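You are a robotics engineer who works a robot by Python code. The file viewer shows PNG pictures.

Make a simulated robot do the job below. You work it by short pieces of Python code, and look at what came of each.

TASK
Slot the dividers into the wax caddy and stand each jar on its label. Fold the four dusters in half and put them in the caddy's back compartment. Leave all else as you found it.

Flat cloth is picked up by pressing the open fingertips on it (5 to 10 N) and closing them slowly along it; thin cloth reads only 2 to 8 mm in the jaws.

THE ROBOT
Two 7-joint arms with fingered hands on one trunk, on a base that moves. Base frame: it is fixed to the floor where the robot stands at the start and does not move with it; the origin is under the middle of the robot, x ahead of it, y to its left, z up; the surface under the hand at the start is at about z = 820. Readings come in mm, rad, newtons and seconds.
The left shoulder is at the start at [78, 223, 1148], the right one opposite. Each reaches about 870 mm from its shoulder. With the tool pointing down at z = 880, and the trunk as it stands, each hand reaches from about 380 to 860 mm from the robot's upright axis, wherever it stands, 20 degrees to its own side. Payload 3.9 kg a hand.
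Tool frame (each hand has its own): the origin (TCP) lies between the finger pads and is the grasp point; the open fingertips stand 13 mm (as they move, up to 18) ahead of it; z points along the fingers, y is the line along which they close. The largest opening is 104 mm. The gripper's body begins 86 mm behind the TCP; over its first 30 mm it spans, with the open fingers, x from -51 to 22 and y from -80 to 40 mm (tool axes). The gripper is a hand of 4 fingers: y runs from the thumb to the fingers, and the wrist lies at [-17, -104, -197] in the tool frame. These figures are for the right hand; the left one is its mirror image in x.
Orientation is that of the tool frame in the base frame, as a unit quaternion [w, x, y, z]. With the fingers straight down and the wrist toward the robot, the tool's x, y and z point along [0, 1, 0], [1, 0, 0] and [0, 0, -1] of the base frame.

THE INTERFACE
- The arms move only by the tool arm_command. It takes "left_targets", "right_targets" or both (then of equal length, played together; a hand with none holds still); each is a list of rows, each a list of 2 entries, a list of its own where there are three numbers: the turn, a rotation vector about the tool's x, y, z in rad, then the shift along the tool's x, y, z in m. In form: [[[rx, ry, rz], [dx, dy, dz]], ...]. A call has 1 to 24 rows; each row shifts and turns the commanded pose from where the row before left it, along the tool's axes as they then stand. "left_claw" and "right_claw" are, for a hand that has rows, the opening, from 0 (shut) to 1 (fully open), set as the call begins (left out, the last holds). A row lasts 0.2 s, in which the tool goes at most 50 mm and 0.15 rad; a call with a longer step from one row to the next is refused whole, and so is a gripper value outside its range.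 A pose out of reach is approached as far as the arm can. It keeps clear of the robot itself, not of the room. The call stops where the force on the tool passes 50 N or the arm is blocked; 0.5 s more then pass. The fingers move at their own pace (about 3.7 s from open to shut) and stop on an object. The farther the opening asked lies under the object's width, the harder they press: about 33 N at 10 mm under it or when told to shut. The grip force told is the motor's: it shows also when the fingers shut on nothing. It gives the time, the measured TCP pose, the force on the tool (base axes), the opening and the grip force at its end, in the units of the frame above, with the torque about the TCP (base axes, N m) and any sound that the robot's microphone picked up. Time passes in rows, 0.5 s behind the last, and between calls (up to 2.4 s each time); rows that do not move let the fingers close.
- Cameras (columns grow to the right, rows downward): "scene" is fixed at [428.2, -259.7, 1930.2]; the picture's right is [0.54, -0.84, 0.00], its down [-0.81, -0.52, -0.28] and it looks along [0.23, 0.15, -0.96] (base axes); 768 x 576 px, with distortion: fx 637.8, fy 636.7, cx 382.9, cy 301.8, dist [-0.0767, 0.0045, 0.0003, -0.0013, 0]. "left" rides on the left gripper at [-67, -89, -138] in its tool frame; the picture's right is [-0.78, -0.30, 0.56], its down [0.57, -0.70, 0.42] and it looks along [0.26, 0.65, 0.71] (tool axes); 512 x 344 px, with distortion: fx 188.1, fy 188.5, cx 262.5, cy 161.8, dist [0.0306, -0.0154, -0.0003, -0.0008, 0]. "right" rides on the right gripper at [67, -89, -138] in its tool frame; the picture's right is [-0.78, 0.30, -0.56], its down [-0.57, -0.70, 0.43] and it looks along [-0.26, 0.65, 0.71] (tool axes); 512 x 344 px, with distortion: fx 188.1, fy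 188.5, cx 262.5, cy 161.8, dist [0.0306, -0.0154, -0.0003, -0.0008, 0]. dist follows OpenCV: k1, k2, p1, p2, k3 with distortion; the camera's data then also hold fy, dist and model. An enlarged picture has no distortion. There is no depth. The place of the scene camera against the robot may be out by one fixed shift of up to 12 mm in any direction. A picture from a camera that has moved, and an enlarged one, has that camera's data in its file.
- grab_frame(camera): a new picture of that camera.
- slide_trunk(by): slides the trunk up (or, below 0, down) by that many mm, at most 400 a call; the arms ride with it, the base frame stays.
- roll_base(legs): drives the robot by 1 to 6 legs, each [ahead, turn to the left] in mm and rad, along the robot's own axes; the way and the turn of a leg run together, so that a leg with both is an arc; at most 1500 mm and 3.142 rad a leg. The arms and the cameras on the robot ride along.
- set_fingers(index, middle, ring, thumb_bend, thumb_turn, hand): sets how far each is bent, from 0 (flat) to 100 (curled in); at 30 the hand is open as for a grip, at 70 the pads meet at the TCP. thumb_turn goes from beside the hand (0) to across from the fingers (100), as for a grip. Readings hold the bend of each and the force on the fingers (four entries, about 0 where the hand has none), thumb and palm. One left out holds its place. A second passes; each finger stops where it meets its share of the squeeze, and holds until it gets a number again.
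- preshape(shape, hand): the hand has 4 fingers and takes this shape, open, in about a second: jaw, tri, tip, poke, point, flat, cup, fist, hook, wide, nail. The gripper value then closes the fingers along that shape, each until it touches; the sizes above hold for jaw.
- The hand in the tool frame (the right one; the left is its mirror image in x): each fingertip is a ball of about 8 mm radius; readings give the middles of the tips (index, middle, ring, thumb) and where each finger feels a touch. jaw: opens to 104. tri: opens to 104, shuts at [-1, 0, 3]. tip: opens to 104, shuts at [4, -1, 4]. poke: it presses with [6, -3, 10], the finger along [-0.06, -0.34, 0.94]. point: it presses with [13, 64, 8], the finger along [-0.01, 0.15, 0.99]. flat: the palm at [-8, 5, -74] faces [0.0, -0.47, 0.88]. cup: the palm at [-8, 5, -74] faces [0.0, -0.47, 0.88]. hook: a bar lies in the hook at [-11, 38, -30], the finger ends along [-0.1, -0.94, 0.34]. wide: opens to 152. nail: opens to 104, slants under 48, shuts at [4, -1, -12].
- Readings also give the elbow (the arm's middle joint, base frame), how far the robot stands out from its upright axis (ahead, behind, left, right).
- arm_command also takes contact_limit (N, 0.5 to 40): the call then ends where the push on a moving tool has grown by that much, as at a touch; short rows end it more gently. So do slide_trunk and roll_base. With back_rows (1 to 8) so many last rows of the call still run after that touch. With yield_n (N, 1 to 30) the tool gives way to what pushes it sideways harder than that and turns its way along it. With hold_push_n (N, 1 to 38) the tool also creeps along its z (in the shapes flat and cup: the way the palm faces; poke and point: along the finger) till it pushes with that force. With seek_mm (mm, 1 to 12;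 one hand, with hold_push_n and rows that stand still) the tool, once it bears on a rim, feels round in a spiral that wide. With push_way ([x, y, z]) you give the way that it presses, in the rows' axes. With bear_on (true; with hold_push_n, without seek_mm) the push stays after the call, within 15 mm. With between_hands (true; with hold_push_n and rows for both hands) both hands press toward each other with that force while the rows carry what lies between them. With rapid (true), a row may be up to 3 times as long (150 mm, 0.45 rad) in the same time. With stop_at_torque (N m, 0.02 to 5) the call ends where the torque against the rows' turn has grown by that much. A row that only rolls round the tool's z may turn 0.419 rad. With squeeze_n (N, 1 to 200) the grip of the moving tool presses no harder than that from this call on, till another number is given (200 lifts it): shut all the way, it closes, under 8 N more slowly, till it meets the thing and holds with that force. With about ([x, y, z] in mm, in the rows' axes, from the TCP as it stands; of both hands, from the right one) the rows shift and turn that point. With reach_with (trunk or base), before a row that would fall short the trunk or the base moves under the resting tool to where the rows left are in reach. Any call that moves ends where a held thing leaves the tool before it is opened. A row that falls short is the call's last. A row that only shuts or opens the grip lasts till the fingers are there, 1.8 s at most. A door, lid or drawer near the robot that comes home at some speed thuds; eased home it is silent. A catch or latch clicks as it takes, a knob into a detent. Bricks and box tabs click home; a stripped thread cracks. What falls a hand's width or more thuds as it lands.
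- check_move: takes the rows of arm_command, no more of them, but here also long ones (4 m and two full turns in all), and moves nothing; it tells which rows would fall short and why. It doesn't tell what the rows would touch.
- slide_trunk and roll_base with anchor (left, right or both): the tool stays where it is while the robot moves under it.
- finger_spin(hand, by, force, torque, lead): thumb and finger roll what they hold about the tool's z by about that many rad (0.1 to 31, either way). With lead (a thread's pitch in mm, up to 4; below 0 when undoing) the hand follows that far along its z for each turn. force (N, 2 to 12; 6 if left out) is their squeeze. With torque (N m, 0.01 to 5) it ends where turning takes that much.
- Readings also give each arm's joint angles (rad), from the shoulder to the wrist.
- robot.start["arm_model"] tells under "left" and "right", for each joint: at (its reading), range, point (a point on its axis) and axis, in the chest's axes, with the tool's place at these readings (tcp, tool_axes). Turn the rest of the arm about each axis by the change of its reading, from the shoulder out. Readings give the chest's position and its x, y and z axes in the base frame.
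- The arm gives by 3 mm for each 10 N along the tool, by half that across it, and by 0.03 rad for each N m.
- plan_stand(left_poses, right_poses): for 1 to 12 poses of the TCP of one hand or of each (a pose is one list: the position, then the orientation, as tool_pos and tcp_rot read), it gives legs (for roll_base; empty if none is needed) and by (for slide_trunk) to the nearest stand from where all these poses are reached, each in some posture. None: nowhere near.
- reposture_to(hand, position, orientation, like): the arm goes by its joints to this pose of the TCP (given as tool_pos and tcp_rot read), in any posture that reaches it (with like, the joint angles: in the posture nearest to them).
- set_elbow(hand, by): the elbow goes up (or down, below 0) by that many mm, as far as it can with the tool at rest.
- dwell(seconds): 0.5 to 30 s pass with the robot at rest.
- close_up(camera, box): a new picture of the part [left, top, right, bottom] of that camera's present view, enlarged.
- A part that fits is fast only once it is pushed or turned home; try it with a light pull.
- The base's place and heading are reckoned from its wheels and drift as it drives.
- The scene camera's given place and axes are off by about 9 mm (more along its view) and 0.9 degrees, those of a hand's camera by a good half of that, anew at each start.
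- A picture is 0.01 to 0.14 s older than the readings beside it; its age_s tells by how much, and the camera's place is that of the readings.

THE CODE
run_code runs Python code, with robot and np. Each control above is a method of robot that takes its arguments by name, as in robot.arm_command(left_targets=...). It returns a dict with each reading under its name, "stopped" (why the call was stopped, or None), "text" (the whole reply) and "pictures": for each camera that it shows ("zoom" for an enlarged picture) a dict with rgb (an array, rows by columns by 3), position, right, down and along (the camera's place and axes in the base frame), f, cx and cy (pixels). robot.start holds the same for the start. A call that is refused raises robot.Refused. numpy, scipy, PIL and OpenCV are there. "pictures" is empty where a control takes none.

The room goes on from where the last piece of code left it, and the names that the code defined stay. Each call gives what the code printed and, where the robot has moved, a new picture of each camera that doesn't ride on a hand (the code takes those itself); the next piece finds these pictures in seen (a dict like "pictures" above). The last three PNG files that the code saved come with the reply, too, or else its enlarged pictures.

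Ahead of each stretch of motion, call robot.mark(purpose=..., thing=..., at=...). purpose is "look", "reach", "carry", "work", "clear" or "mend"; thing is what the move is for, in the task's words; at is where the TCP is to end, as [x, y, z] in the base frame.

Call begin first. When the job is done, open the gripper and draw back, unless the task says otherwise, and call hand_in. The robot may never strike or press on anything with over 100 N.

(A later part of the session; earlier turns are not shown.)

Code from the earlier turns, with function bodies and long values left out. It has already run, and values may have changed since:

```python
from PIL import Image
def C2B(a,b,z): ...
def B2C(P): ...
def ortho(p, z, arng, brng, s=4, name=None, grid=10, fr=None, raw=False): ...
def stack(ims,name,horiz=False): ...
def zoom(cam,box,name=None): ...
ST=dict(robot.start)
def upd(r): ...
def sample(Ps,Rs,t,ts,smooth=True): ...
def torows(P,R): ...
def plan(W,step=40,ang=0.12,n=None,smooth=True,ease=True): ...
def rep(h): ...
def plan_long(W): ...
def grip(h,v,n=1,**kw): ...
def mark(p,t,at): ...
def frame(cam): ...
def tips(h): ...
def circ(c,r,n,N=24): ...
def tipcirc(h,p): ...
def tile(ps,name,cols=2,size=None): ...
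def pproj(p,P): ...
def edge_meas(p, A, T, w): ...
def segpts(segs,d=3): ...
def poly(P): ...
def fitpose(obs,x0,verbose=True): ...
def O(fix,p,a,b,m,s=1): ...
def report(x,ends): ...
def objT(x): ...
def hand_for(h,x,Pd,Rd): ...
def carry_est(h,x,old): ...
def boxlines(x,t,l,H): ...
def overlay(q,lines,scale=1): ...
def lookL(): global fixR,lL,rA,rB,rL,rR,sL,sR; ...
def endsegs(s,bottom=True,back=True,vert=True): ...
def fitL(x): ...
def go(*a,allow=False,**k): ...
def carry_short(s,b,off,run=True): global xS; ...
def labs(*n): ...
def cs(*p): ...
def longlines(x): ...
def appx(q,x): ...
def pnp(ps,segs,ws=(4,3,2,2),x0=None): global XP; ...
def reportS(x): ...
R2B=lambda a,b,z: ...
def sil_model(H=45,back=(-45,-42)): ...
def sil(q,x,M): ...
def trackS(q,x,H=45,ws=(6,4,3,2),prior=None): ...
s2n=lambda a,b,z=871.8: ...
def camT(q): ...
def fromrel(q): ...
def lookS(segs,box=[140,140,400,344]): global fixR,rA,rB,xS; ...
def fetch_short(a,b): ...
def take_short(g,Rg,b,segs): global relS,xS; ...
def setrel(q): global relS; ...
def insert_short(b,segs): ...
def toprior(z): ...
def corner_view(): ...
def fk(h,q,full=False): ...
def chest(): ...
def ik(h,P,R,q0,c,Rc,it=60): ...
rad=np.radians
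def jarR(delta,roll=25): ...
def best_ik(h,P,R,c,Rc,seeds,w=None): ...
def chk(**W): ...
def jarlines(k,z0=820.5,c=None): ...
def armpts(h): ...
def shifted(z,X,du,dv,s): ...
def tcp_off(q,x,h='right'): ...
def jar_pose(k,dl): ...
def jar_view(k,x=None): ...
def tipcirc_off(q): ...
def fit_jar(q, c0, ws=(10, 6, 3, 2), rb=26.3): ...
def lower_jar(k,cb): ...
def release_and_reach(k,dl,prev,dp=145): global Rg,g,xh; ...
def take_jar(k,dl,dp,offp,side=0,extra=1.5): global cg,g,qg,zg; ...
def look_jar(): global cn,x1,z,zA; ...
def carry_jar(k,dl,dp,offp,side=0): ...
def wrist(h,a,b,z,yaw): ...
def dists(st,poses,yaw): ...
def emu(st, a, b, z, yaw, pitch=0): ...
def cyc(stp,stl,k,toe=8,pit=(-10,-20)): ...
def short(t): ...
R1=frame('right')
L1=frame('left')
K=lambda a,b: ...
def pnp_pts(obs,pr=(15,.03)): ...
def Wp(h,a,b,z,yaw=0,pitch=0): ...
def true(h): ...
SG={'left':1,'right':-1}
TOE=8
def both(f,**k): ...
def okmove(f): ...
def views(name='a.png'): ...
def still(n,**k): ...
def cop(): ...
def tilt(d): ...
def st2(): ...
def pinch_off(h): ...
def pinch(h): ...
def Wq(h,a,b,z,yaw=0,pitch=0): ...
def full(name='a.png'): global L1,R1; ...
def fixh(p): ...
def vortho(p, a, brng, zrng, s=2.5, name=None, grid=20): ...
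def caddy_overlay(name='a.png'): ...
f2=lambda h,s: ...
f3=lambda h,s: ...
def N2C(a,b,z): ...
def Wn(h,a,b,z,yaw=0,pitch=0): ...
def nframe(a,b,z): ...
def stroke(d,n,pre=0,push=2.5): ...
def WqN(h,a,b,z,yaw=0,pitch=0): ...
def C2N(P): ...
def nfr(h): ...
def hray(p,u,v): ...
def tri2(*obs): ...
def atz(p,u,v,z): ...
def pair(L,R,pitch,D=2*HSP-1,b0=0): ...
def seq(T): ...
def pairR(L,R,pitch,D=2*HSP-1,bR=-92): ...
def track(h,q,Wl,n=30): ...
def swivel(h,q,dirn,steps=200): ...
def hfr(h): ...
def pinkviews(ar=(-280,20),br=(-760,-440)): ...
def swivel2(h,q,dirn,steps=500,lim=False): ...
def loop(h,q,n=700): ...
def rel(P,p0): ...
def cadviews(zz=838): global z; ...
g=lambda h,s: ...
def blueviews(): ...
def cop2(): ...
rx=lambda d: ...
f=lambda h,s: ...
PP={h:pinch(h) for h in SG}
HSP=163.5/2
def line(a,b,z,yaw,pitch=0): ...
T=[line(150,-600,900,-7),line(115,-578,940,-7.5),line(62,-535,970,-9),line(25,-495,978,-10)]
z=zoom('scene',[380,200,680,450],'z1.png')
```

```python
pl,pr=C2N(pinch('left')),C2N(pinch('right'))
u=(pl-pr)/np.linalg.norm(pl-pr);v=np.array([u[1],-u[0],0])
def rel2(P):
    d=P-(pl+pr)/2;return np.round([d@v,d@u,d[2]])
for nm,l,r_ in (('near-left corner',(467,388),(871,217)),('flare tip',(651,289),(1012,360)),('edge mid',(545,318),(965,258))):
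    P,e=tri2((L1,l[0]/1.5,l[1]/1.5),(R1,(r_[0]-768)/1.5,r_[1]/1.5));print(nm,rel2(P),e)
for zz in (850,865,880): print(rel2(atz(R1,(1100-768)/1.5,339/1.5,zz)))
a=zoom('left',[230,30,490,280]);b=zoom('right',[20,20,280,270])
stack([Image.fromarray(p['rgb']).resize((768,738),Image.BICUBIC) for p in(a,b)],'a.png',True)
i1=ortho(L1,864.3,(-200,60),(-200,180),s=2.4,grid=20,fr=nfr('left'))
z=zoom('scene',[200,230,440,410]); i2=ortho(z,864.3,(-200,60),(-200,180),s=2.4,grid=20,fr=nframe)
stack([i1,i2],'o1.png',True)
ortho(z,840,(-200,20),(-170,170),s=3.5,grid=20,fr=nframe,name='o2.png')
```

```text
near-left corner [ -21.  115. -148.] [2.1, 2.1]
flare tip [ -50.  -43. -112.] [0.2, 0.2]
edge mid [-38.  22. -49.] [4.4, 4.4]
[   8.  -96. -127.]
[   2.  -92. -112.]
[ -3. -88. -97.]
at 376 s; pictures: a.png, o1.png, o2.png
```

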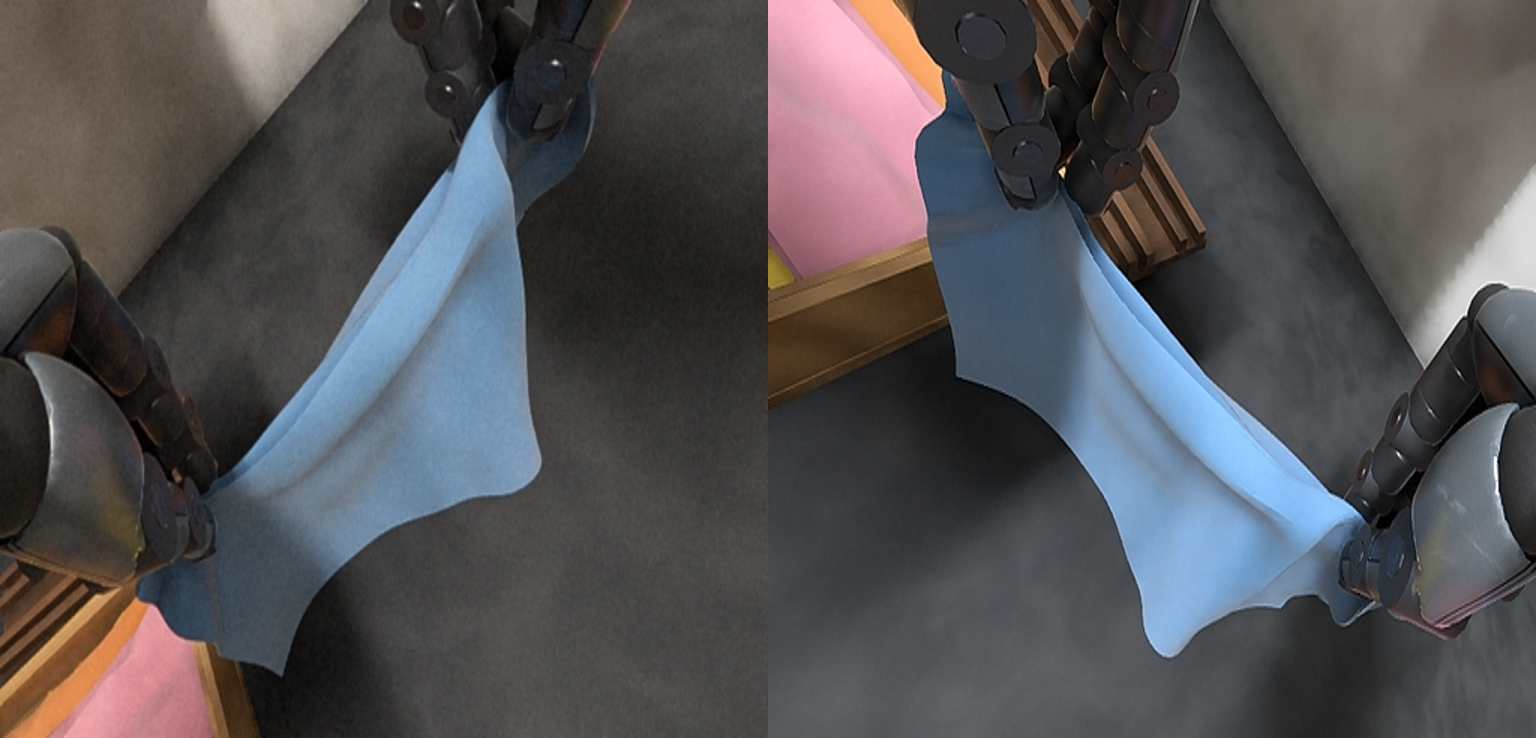

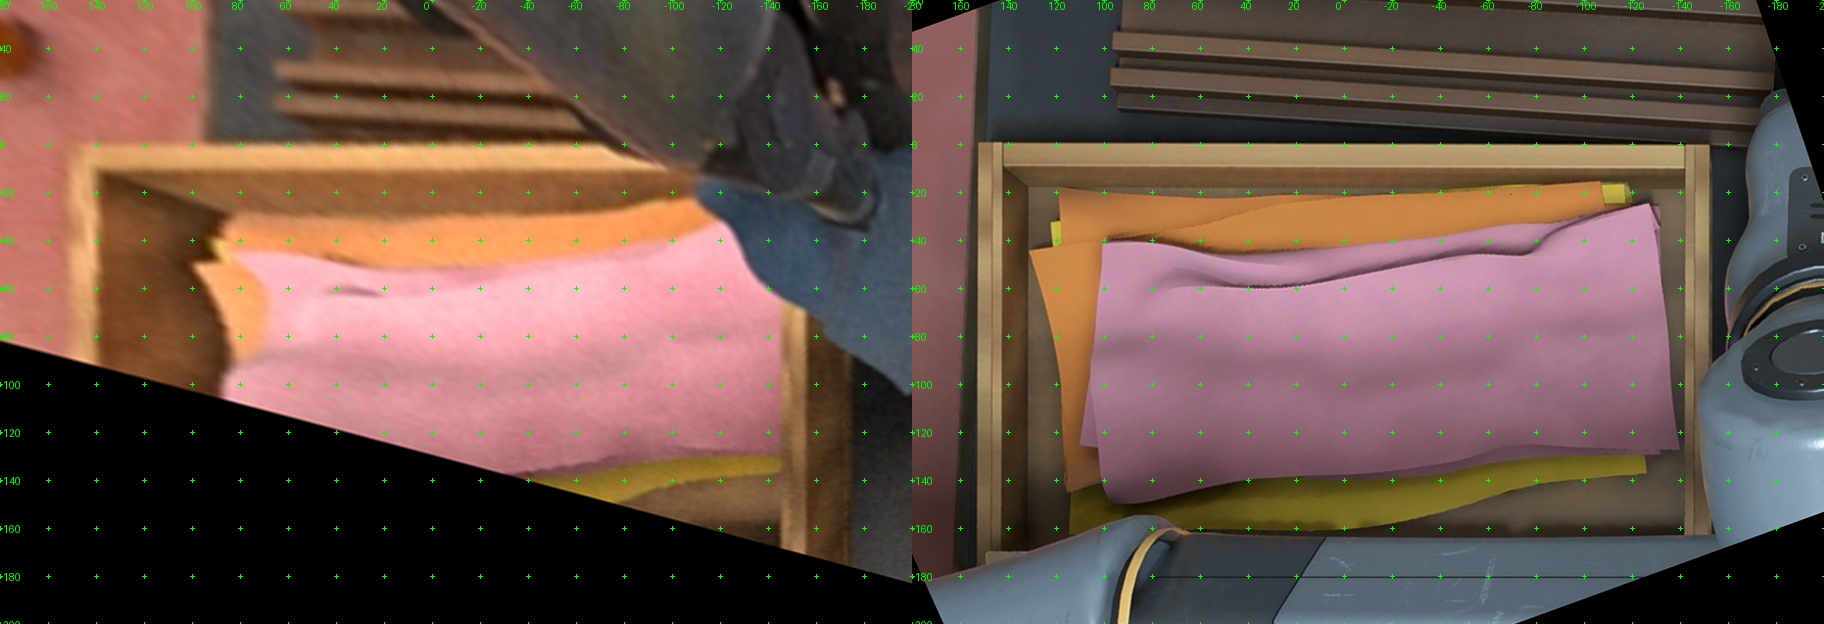

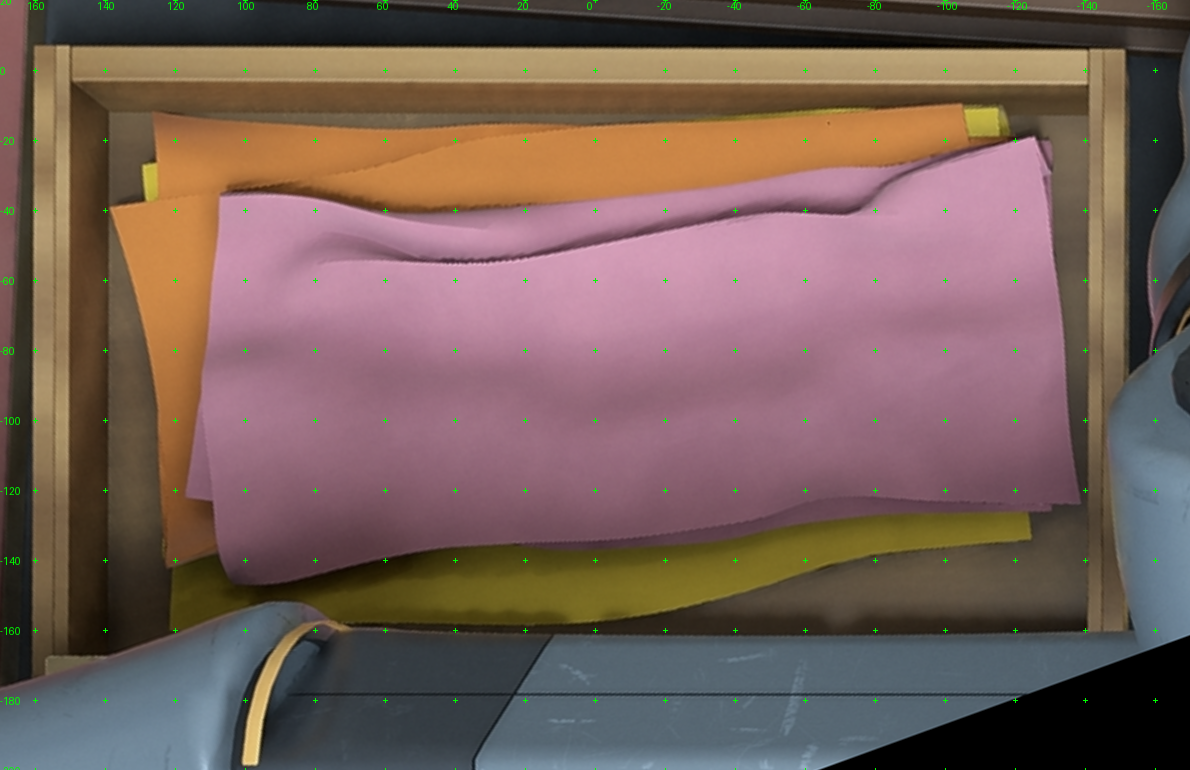

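```python
D=163
T=[line(-38,-270,1012,8,2),line(-28,-120,1018,4,6),pair((-15,1012),(-28,1000),12,D),pair((-10,990),(-26,972),14,D),pair((-10,978),(10,958),14,D),pair((-30,960),(8,945),14,D),pair((-48,948),(-40,938),13,D)]
okmove(seq(T))
for h in SG:
    for q,pts,ax in track(h,ST[h+'_joint angles'],[t[h] for t in T],30): print(h,np.round(q,2),np.round(pts[3]))
r=both(seq(T[:3]),step=28)
st2(); print(ST['right_joint angles'],ST['left_joint angles'])
cadviews()
```

```text
16 rows: every row is in reach
left fingertips at the last pose, as now bent (base frame): [[597.0, 35.0, 945.0], [593.0, 53.0, 945.0], [565.0, 69.0, 1009.0], [580.0, 42.0, 943.0]]
right fingertips at the last pose, as now bent (base frame): [[636.0, -107.0, 937.0], [642.0, -124.0, 938.0], [627.0, -151.0, 1002.0], [624.0, -119.0, 934.0]]
left [ 1.09  0.72 -0.93  2.14  0.71 -1.77  1.37] [-237.  147. 1077.]
left [ 0.75  1.18 -0.62  2.31  0.81 -1.46  1.09] [-336.  264. 1090.]
left [ 0.33  1.48 -0.28  2.23  0.94 -0.99  0.82] [-430.  310. 1125.]
left [ 0.28  1.44 -0.31  2.22  0.83 -0.93  0.84] [-434.  310. 1111.]
left [ 0.29  1.38 -0.36  2.23  0.69 -1.02  0.98] [-428.  306. 1095.]
left [ 0.2   1.38 -0.35  2.3   0.57 -1.05  1.08] [-441.  307. 1088.]
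left [ 0.07  1.44 -0.27  2.33  0.63 -0.93  1.01] [-463.  314. 1102.]
right [ 0.99  1.27 -0.84  2.2   1.06 -1.22  0.89] [-339. -657. 1141.]
right [ 1.22  0.83 -1.04  2.08  0.79 -1.44  1.22] [-248. -559. 1120.]
right [ 1.35  0.45 -1.22  1.8   0.57 -1.49  1.43] [-211. -450. 1114.]
right [ 1.31  0.45 -1.28  1.8   0.48 -1.46  1.48] [-214. -451. 1100.]
right [ 1.31  0.46 -1.29  1.68  0.5  -1.26  1.36] [-215. -455. 1099.]
right [ 1.28  0.47 -1.31  1.69  0.49 -1.19  1.33] [-217. -461. 1094.]
right [ 1.25  0.48 -1.32  1.84  0.43 -1.38  1.47] [-220. -464. 1084.]
left [ 619.3   48.4 1012. ] [2.45, -11.94, -0.01] F [0.4, -2.1, -0.3] M [0.02, 0.02, 0.04] gap 0.0 grip 24.9 elb [152.0, 190.8, 1124.1]
right [ 645.6 -113.1 1003.5] [18.65, -11.94, 0.1] F [-1.0, 1.5, 0.2] M [0.08, -0.05, 0.0] gap 0.0 grip 25.3 elb [500.9, -520.1, 1112.0]
["left joints allow a turn about the tool's z of: [3.665, -0.698]", "right joints allow a turn about the tool's z of: [0.873, -2.618]"]
left [  -7.71   84.21 1012.3 ] F [0.4, -2.1, -0.3] gap 0.0 grip 24.9 [0.1, 0.0, 0.0, 0.1, 0.1, 0.0] [[-7.8, 8.1, 4.5], [10.9, 5.2, 5.7], [30.5, -5.0, -63.4], [-0.1, -8.3, 3.8]] elb [-432.97  309.9  1124.1 ]
right [ -11.75  -78.3  1001.5 ] F [-1.0, 1.5, 0.2] gap 0.0 grip 25.3 [0.0, 0.2, 0.0, 0.1, 0.0, 0.0] [[7.5, 4.8, 5.4], [-11.3, 4.0, 4.1], [-29.6, -4.8, -64.5], [-0.4, -11.2, 4.0]] elb [-214.22 -451.19 1112.  ]
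None 379.7
[1.34, 0.457, -1.211, 1.812, 0.564, -1.494, 1.424] [0.328, 1.47, -0.278, 2.232, 0.937, -1.0, 0.824]
left [  -7.71   84.21 1012.3 ] F [0.4, -2.1, -0.3] gap 0.0 grip 24.9 [0.1, 0.0, 0.0, 0.1, 0.1, 0.0] [[-7.8, 8.1, 4.5], [10.9, 5.2, 5.7], [30.5, -5.0, -63.4], [-0.1, -8.3, 3.8]] elb [-432.97  309.9  1124.1 ]
right [ -11.75  -78.3  1001.5 ] F [-1.0, 1.5, 0.2] gap 0.0 grip 25.3 [0.0, 0.2, 0.0, 0.1, 0.0, 0.0] [[7.5, 4.8, 5.4], [-11.3, 4.0, 4.1], [-29.6, -4.8, -64.5], [-0.4, -11.2, 4.0]] elb [-214.22 -451.19 1112.  ]
None 379.7
at 381 s; pictures: scene, a.png, o2.png, o1.png
```

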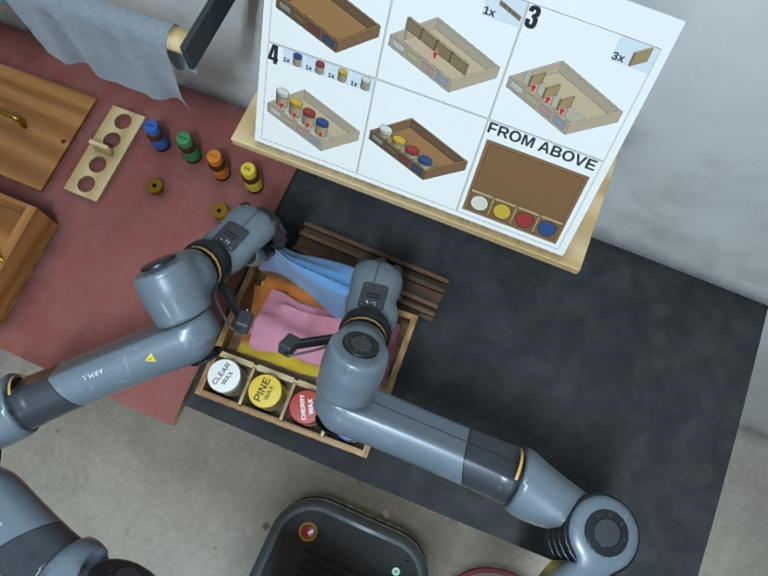

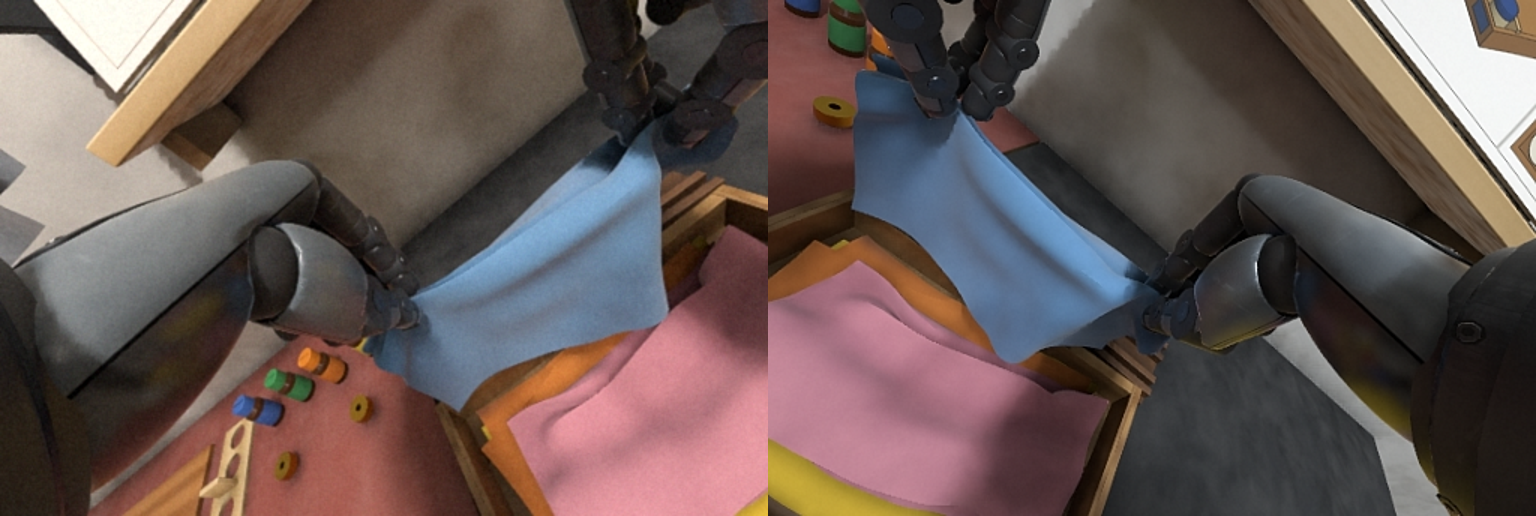

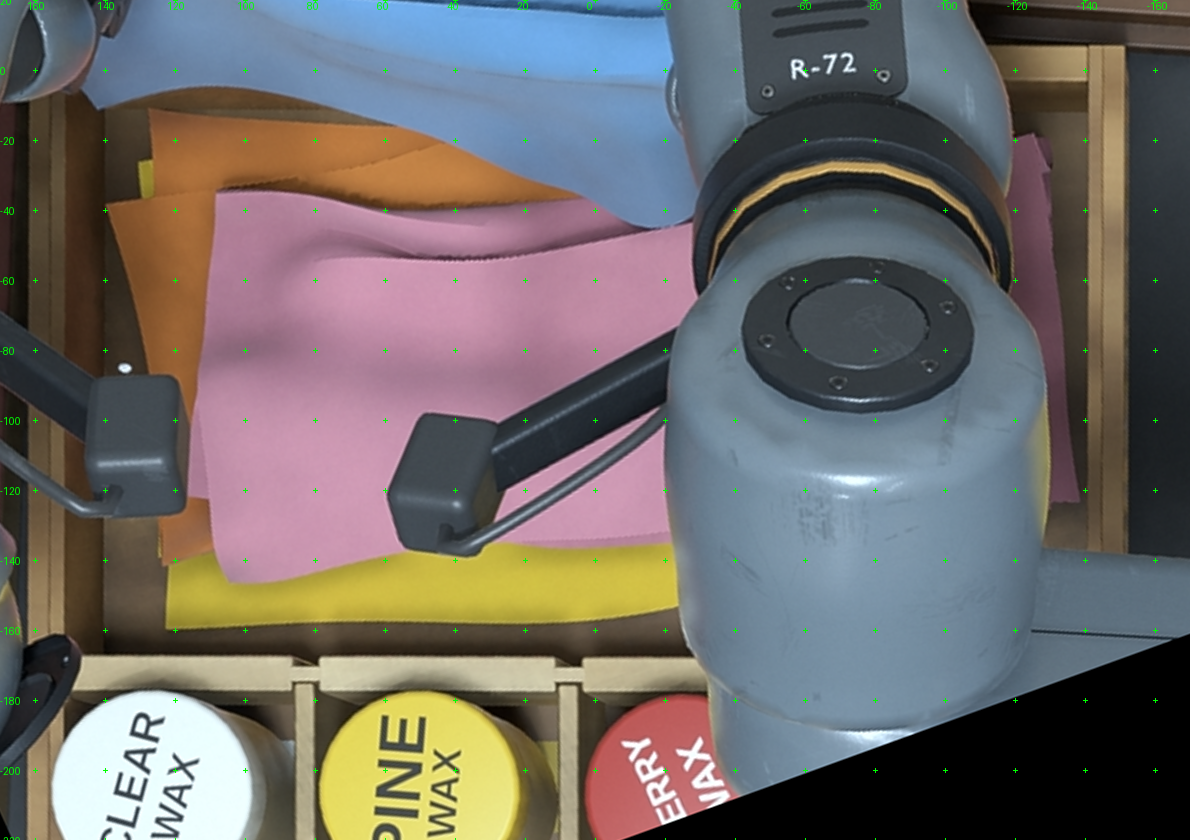

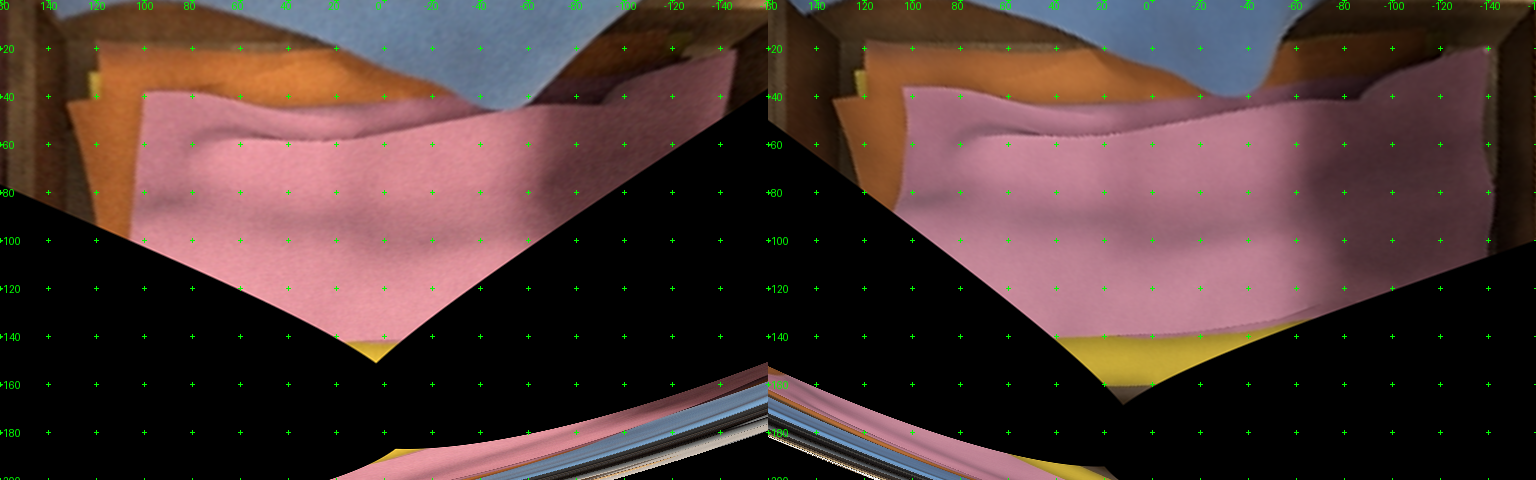

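```python
print(tri2((L1,460/1.5,410/1.5),(R1,(853-768)/1.5,210/1.5)),tri2((L1,666/1.5,315/1.5),(R1,(1015-768)/1.5,362/1.5)))
for zz in (870,880,890,900): print(zz,atz(R1,(1100-768)/1.5,349/1.5,zz),atz(R1,(1060-768)/1.5,347/1.5,zz),atz(L1,495/1.5,373/1.5,zz))
print([C2N(pinch(h)) for h in SG])
a=zoom('left',[230,50,500,290]);b=zoom('right',[20,20,290,260])
stack([Image.fromarray(p['rgb']).resize((768,683),Image.BICUBIC) for p in(a,b)],'a.png',True)
z=zoom('scene',[230,200,430,350],'z1.png')
```

```text
(array([-24.7, 120.8, 875.1]), [0.6, 0.6]) (array([-59.7, -39.4, 890.9]), [1.5, 1.5])
870 [  0.8 -98.6 870. ] [-19.8 -64.6 870. ] [-15.6  78.3 870. ]
880 [ -5.4 -95.7 880. ] [-25.1 -63.1 880. ] [-20.2  76.7 880. ]
890 [-11.5 -92.8 890. ] [-30.4 -61.5 890. ] [-24.9  75.1 890. ]
900 [-17.6 -89.9 900. ] [-35.7 -60.  900. ] [-29.5  73.5 900. ]
[array([ -15.8,   81.1, 1012.1]), array([ -29.3,  -81.6, 1000.8])]
at 384 s; pictures: a.png, z1.png
```

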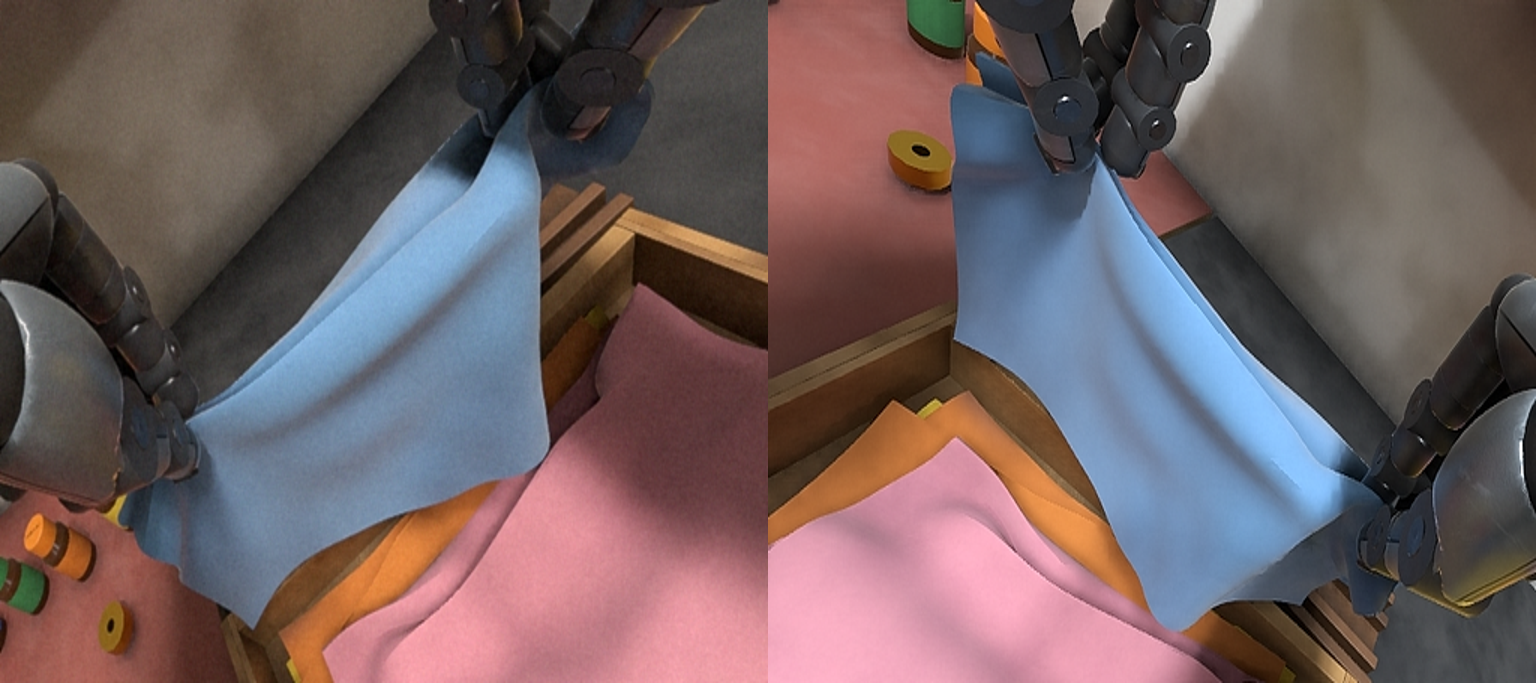

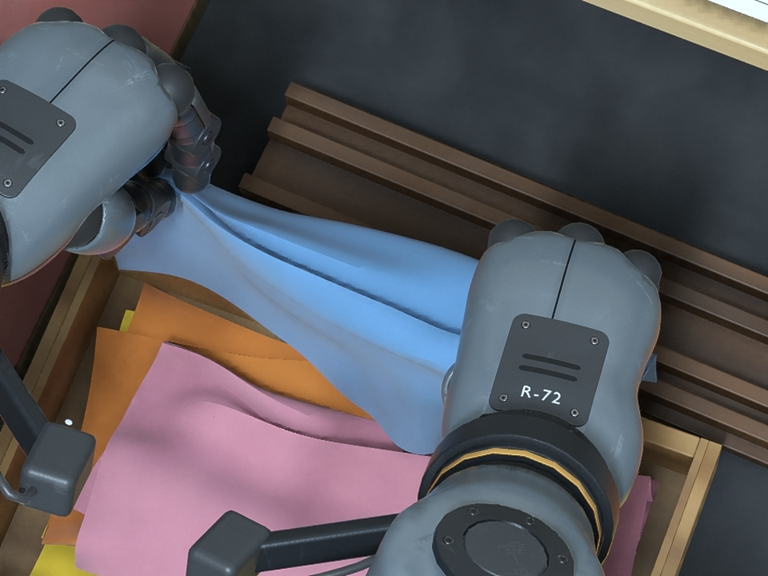

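```python
D=161
mark('carry','blue duster',C2B(*N2C(-92,0,935)))
T=[pair((-20,992),(-46,972),13,D),pair((-16,976),(-10,960),14,D),pair((-30,962),(5,946),14,D),pair((-68,953),(-52,938),12,D),pair((-96,944),(-84,927),10,D)]
okmove(seq(T))
r=both(seq(T),step=12,ang=0.08)
cadviews()
```

```text
6 rows: every row is in reach
left fingertips at the last pose, as now bent (base frame): [[551.0, 24.0, 941.0], [546.0, 41.0, 940.0], [522.0, 58.0, 1006.0], [534.0, 29.0, 939.0]]
right fingertips at the last pose, as now bent (base frame): [[594.0, -114.0, 924.0], [600.0, -131.0, 925.0], [588.0, -156.0, 991.0], [582.0, -126.0, 923.0]]
left [541.5  29.9 943.9] [6.44, -10.23, -0.09] F [0.7, -1.8, -0.4] M [0.01, 0.0, 0.03] gap 0.0 grip 24.6 elb [87.0, 187.1, 1112.1]
right [ 591.4 -122.7  928.8] [22.59, -10.08, -0.03] F [-0.8, 1.3, 0.4] M [0.08, 0.0, 0.02] gap 0.0 grip 25.1 elb [493.1, -539.9, 1074.9]
["left joints allow a turn about the tool's z of: [4.014, -0.698]", "right joints allow a turn about the tool's z of: [0.873, -4.189]"]
left [-87.54  79.65 944.2 ] F [0.7, -1.8, -0.4] gap 0.0 grip 24.6 [0.0, 0.0, 0.0, 0.0, 0.0, 0.0] [[-7.8, 8.1, 4.5], [10.9, 5.2, 5.7], [30.5, -5.0, -63.4], [-0.1, -8.3, 3.8]] elb [-497.61  317.66 1112.1 ]
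right [-66.8  -78.24 926.8 ] F [-0.8, 1.3, 0.4] gap 0.0 grip 25.1 [0.0, 0.0, 0.0, 0.1, 0.1, 0.1] [[7.5, 4.8, 5.4], [-11.3, 4.0, 4.1], [-29.6, -4.8, -64.5], [-0.4, -11.2, 4.0]] elb [-225.38 -469.32 1074.9 ]
None 388.1
at 388 s; pictures: scene, a.png, o2.png, o1.png
```

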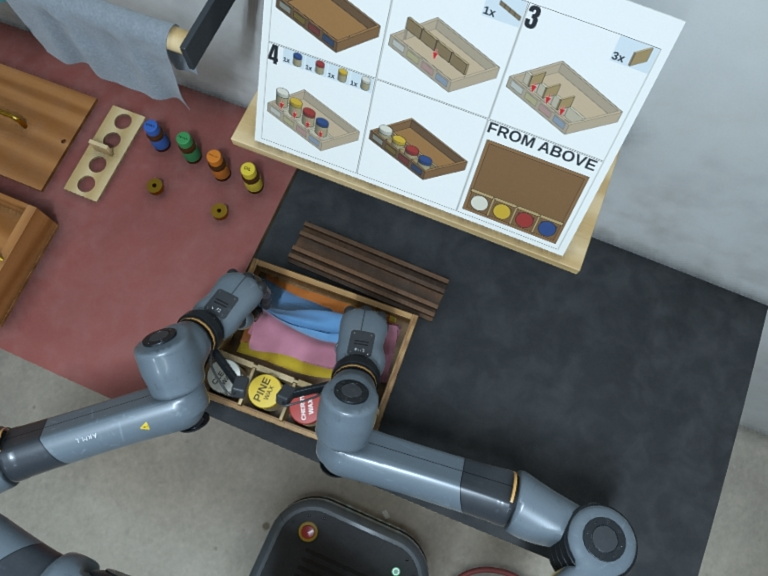

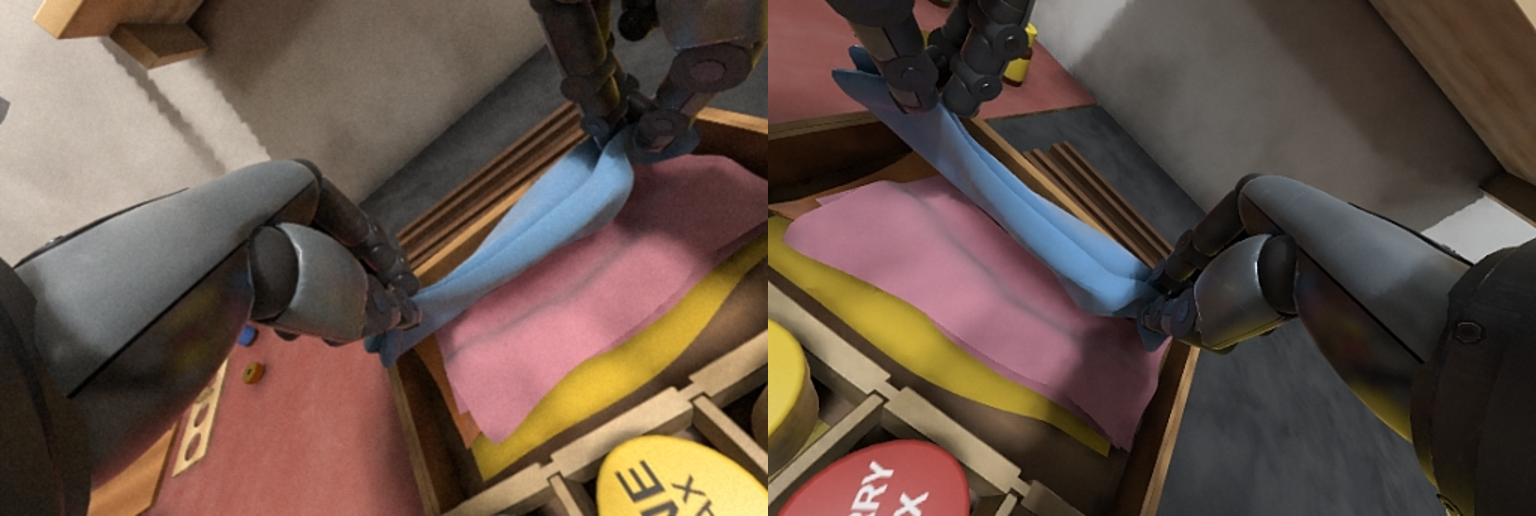

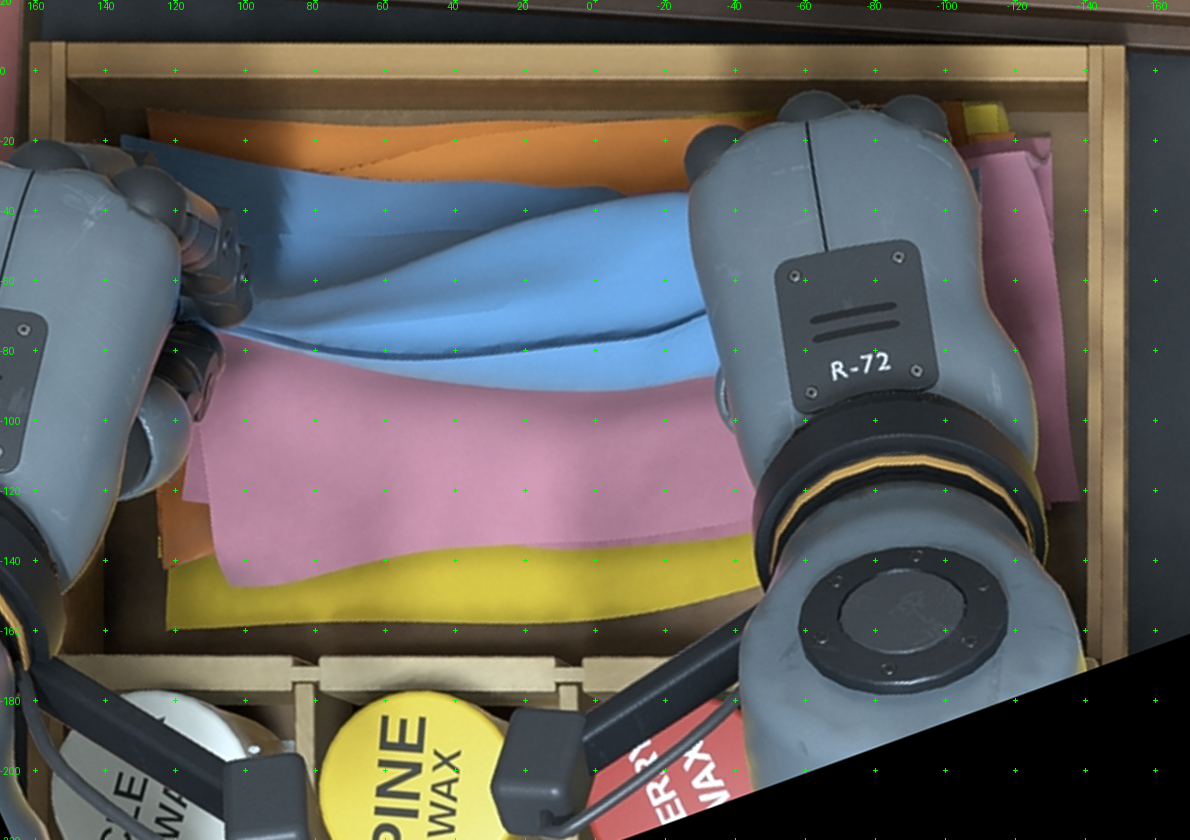

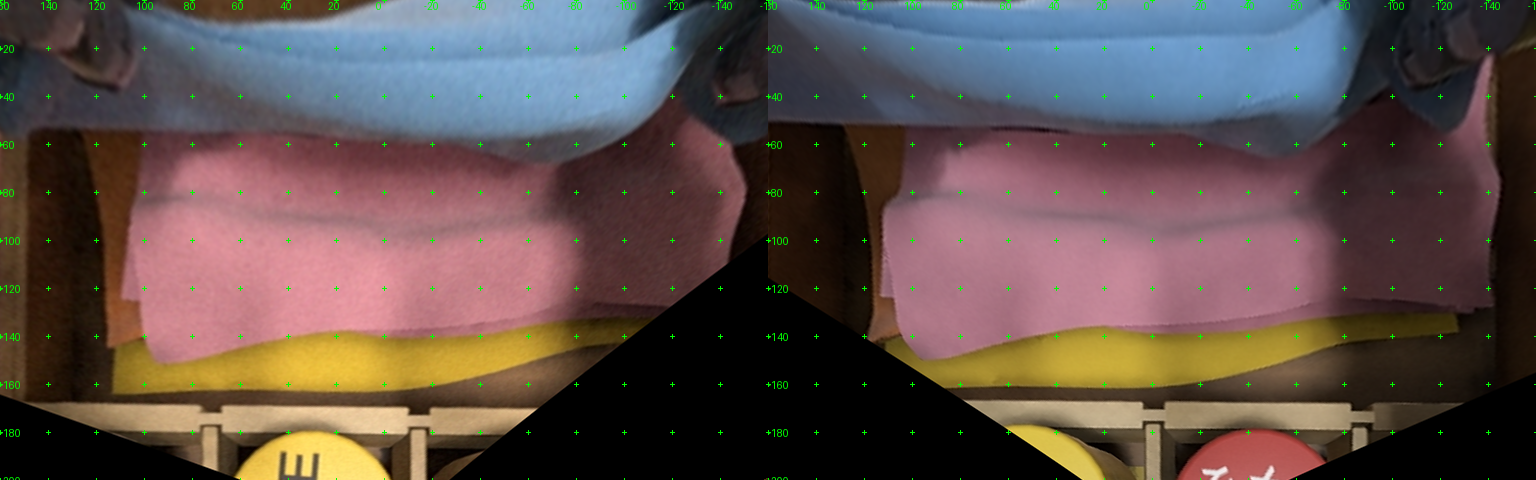

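```python
D=160
T=[pair((-62,951),(-56,939),12,D),pair((-30,945),(-32,937),14,D),pair((-30,921),(-32,920),14,D),pair((-60,912),(-62,911),11,D),pair((-84,896),(-86,895),8,D),pair((-100,877),(-102,876),4,D)]
okmove(seq(T))
mark('carry','blue duster',C2B(*N2C(-101,0,876)))
r=both(seq(T),step=11,ang=0.08)
cadviews()
```

```text
6 rows: every row is in reach
left fingertips at the last pose, as now bent (base frame): [[546.0, 23.0, 873.0], [542.0, 40.0, 872.0], [526.0, 58.0, 941.0], [530.0, 28.0, 873.0]]
right fingertips at the last pose, as now bent (base frame): [[577.0, -119.0, 873.0], [582.0, -136.0, 874.0], [575.0, -159.0, 942.0], [564.0, -131.0, 873.0]]
left [537.   28.9 877.3] [4.3, -3.89, 0.02] F [0.4, -0.6, -0.3] M [0.02, 0.0, 0.03] gap 0.0 grip 25.0 elb [102.0, 187.1, 1100.1]
right [ 574.3 -126.3  879.1] [20.05, -3.85, -0.1] F [-0.3, -0.1, 0.1] M [0.1, -0.04, 0.04] gap 0.0 grip 24.5 elb [487.0, -532.1, 1057.0]
["left joints allow a turn about the tool's z of: [3.84, -0.524]", "right joints allow a turn about the tool's z of: [0.873, -4.014]"]
left [-92.15  79.46 877.6 ] F [0.4, -0.6, -0.3] gap 0.0 grip 25.0 [0.0, 0.0, 0.0, 0.0, 0.0, 0.1] [[-7.8, 8.1, 4.5], [10.9, 5.2, 5.7], [30.5, -5.0, -63.4], [-0.1, -8.3, 3.8]] elb [-482.84  315.03 1100.1 ]
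right [-84.26 -78.78 877.1 ] F [-0.3, -0.1, 0.1] gap 0.0 grip 24.5 [0.0, 0.1, 0.0, 0.0, 0.0, 0.0] [[7.5, 4.8, 5.4], [-11.3, 4.0, 4.1], [-29.6, -4.8, -64.5], [-0.4, -11.2, 4.0]] elb [-230.01 -460.57 1057.  ]
None 392.8
at 393 s; pictures: scene, a.png, o2.png, o1.png
```

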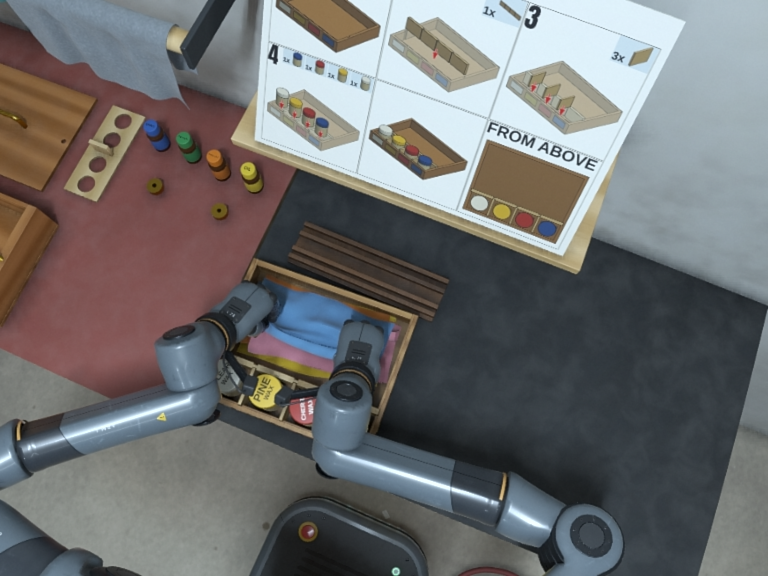

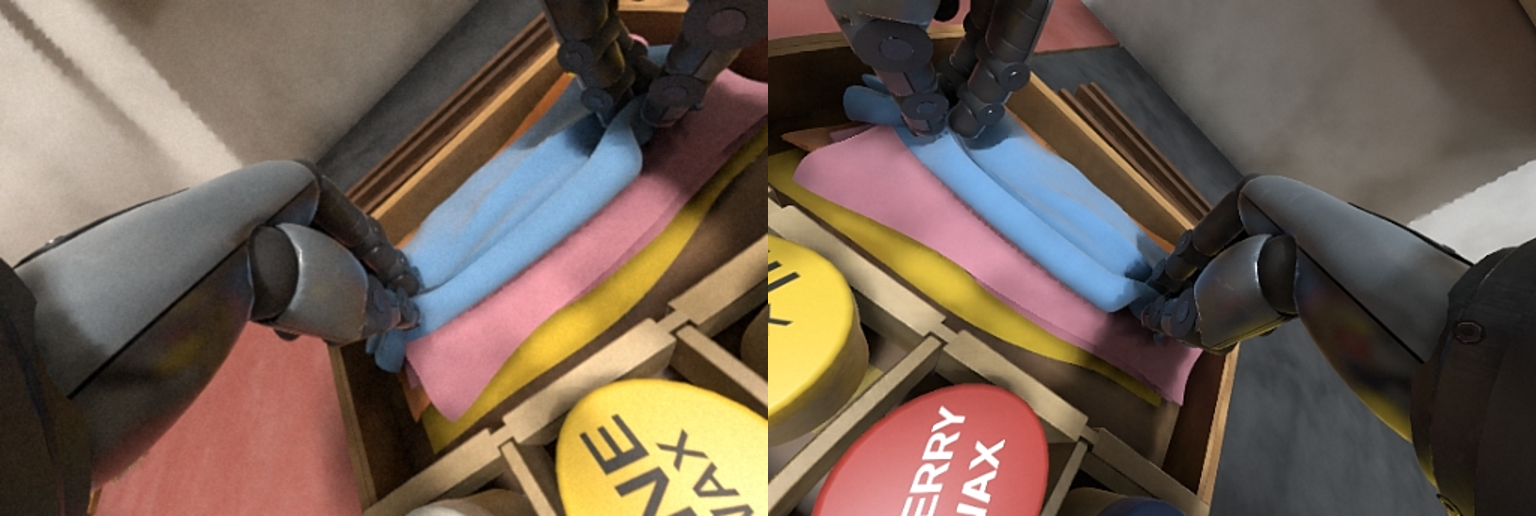

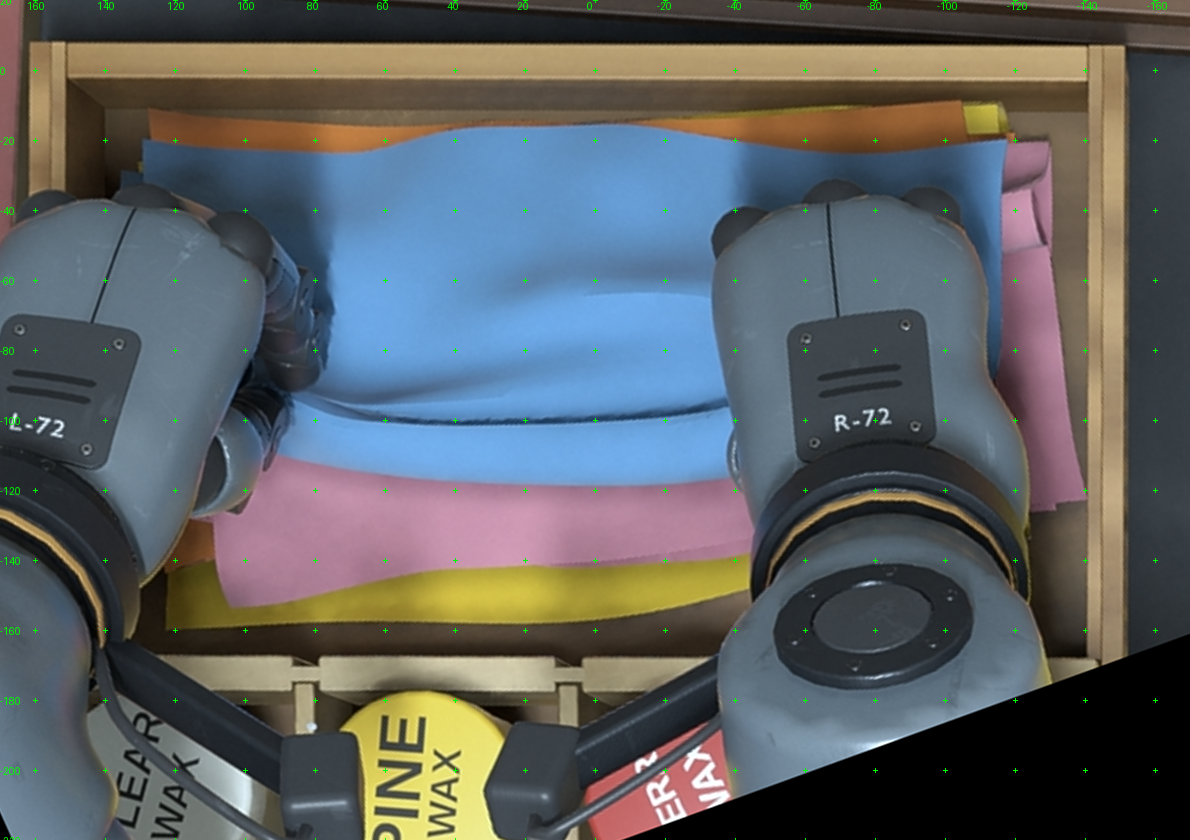

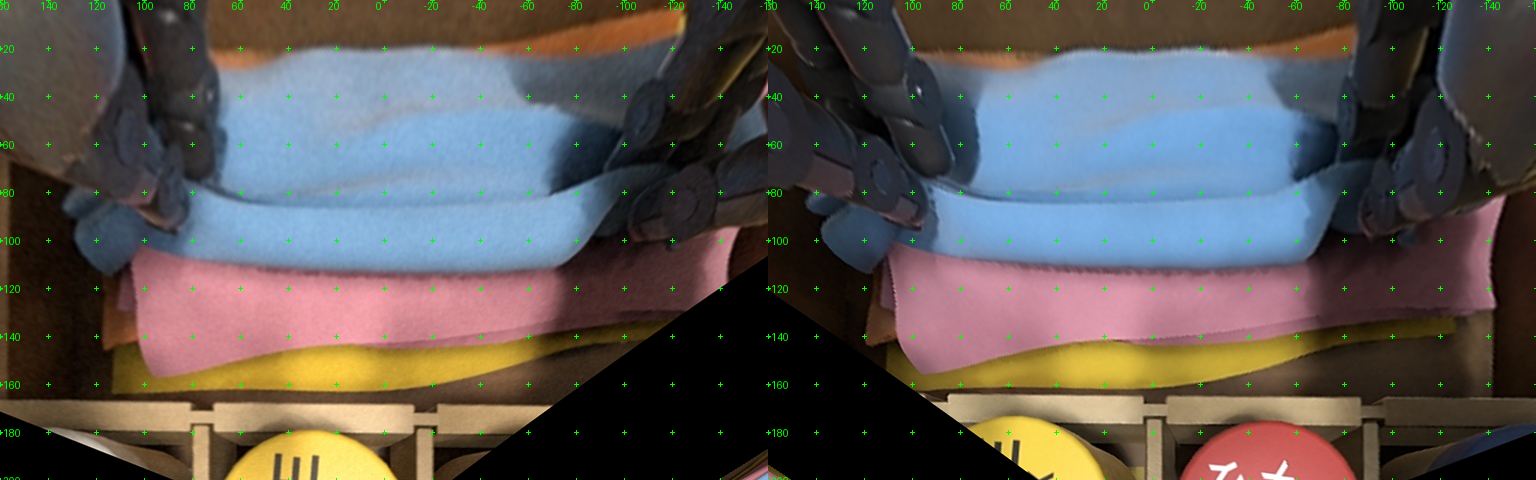

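```python
print('pink corner',tri2((L1,449/1.5,421/1.5),(R1,(794-768)/1.5,183/1.5)))
a=zoom('left',[230,20,512,300]);b=zoom('right',[0,20,300,300])
stack([Image.fromarray(p['rgb']).resize((768,740),Image.BICUBIC) for p in(a,b)],'a.png',True)
# height of a line running along b, from its a-position in the hand and scene orthos
for nm,ah,asc in (('pink near edge',-143,-141.5),('blue belly',-112,-118),('blue fin',-83,-100)):
    ca=np.mean([hray(p,256,170)[0] for p in (L1,R1)],0); cs=hray(z,384,288)[0]
    for zz in np.arange(830,890,.5):
        a1=ca[0]+(ah-ca[0])*(ca[2]-zz)/(ca[2]-838); a2=cs[0]+(asc-cs[0])*(cs[2]-zz)/(cs[2]-836)
        if a1<=a2: print(nm,zz,round(a1,1)); break
```

```text
pink corner (array([-152.3,  102.8,  825. ]), [0.2, 0.2])
pink near edge 833.0 -141.2
blue belly 854.0 -120.6
blue fin 869.5 -105.3
at 393 s; pictures: a.png
```

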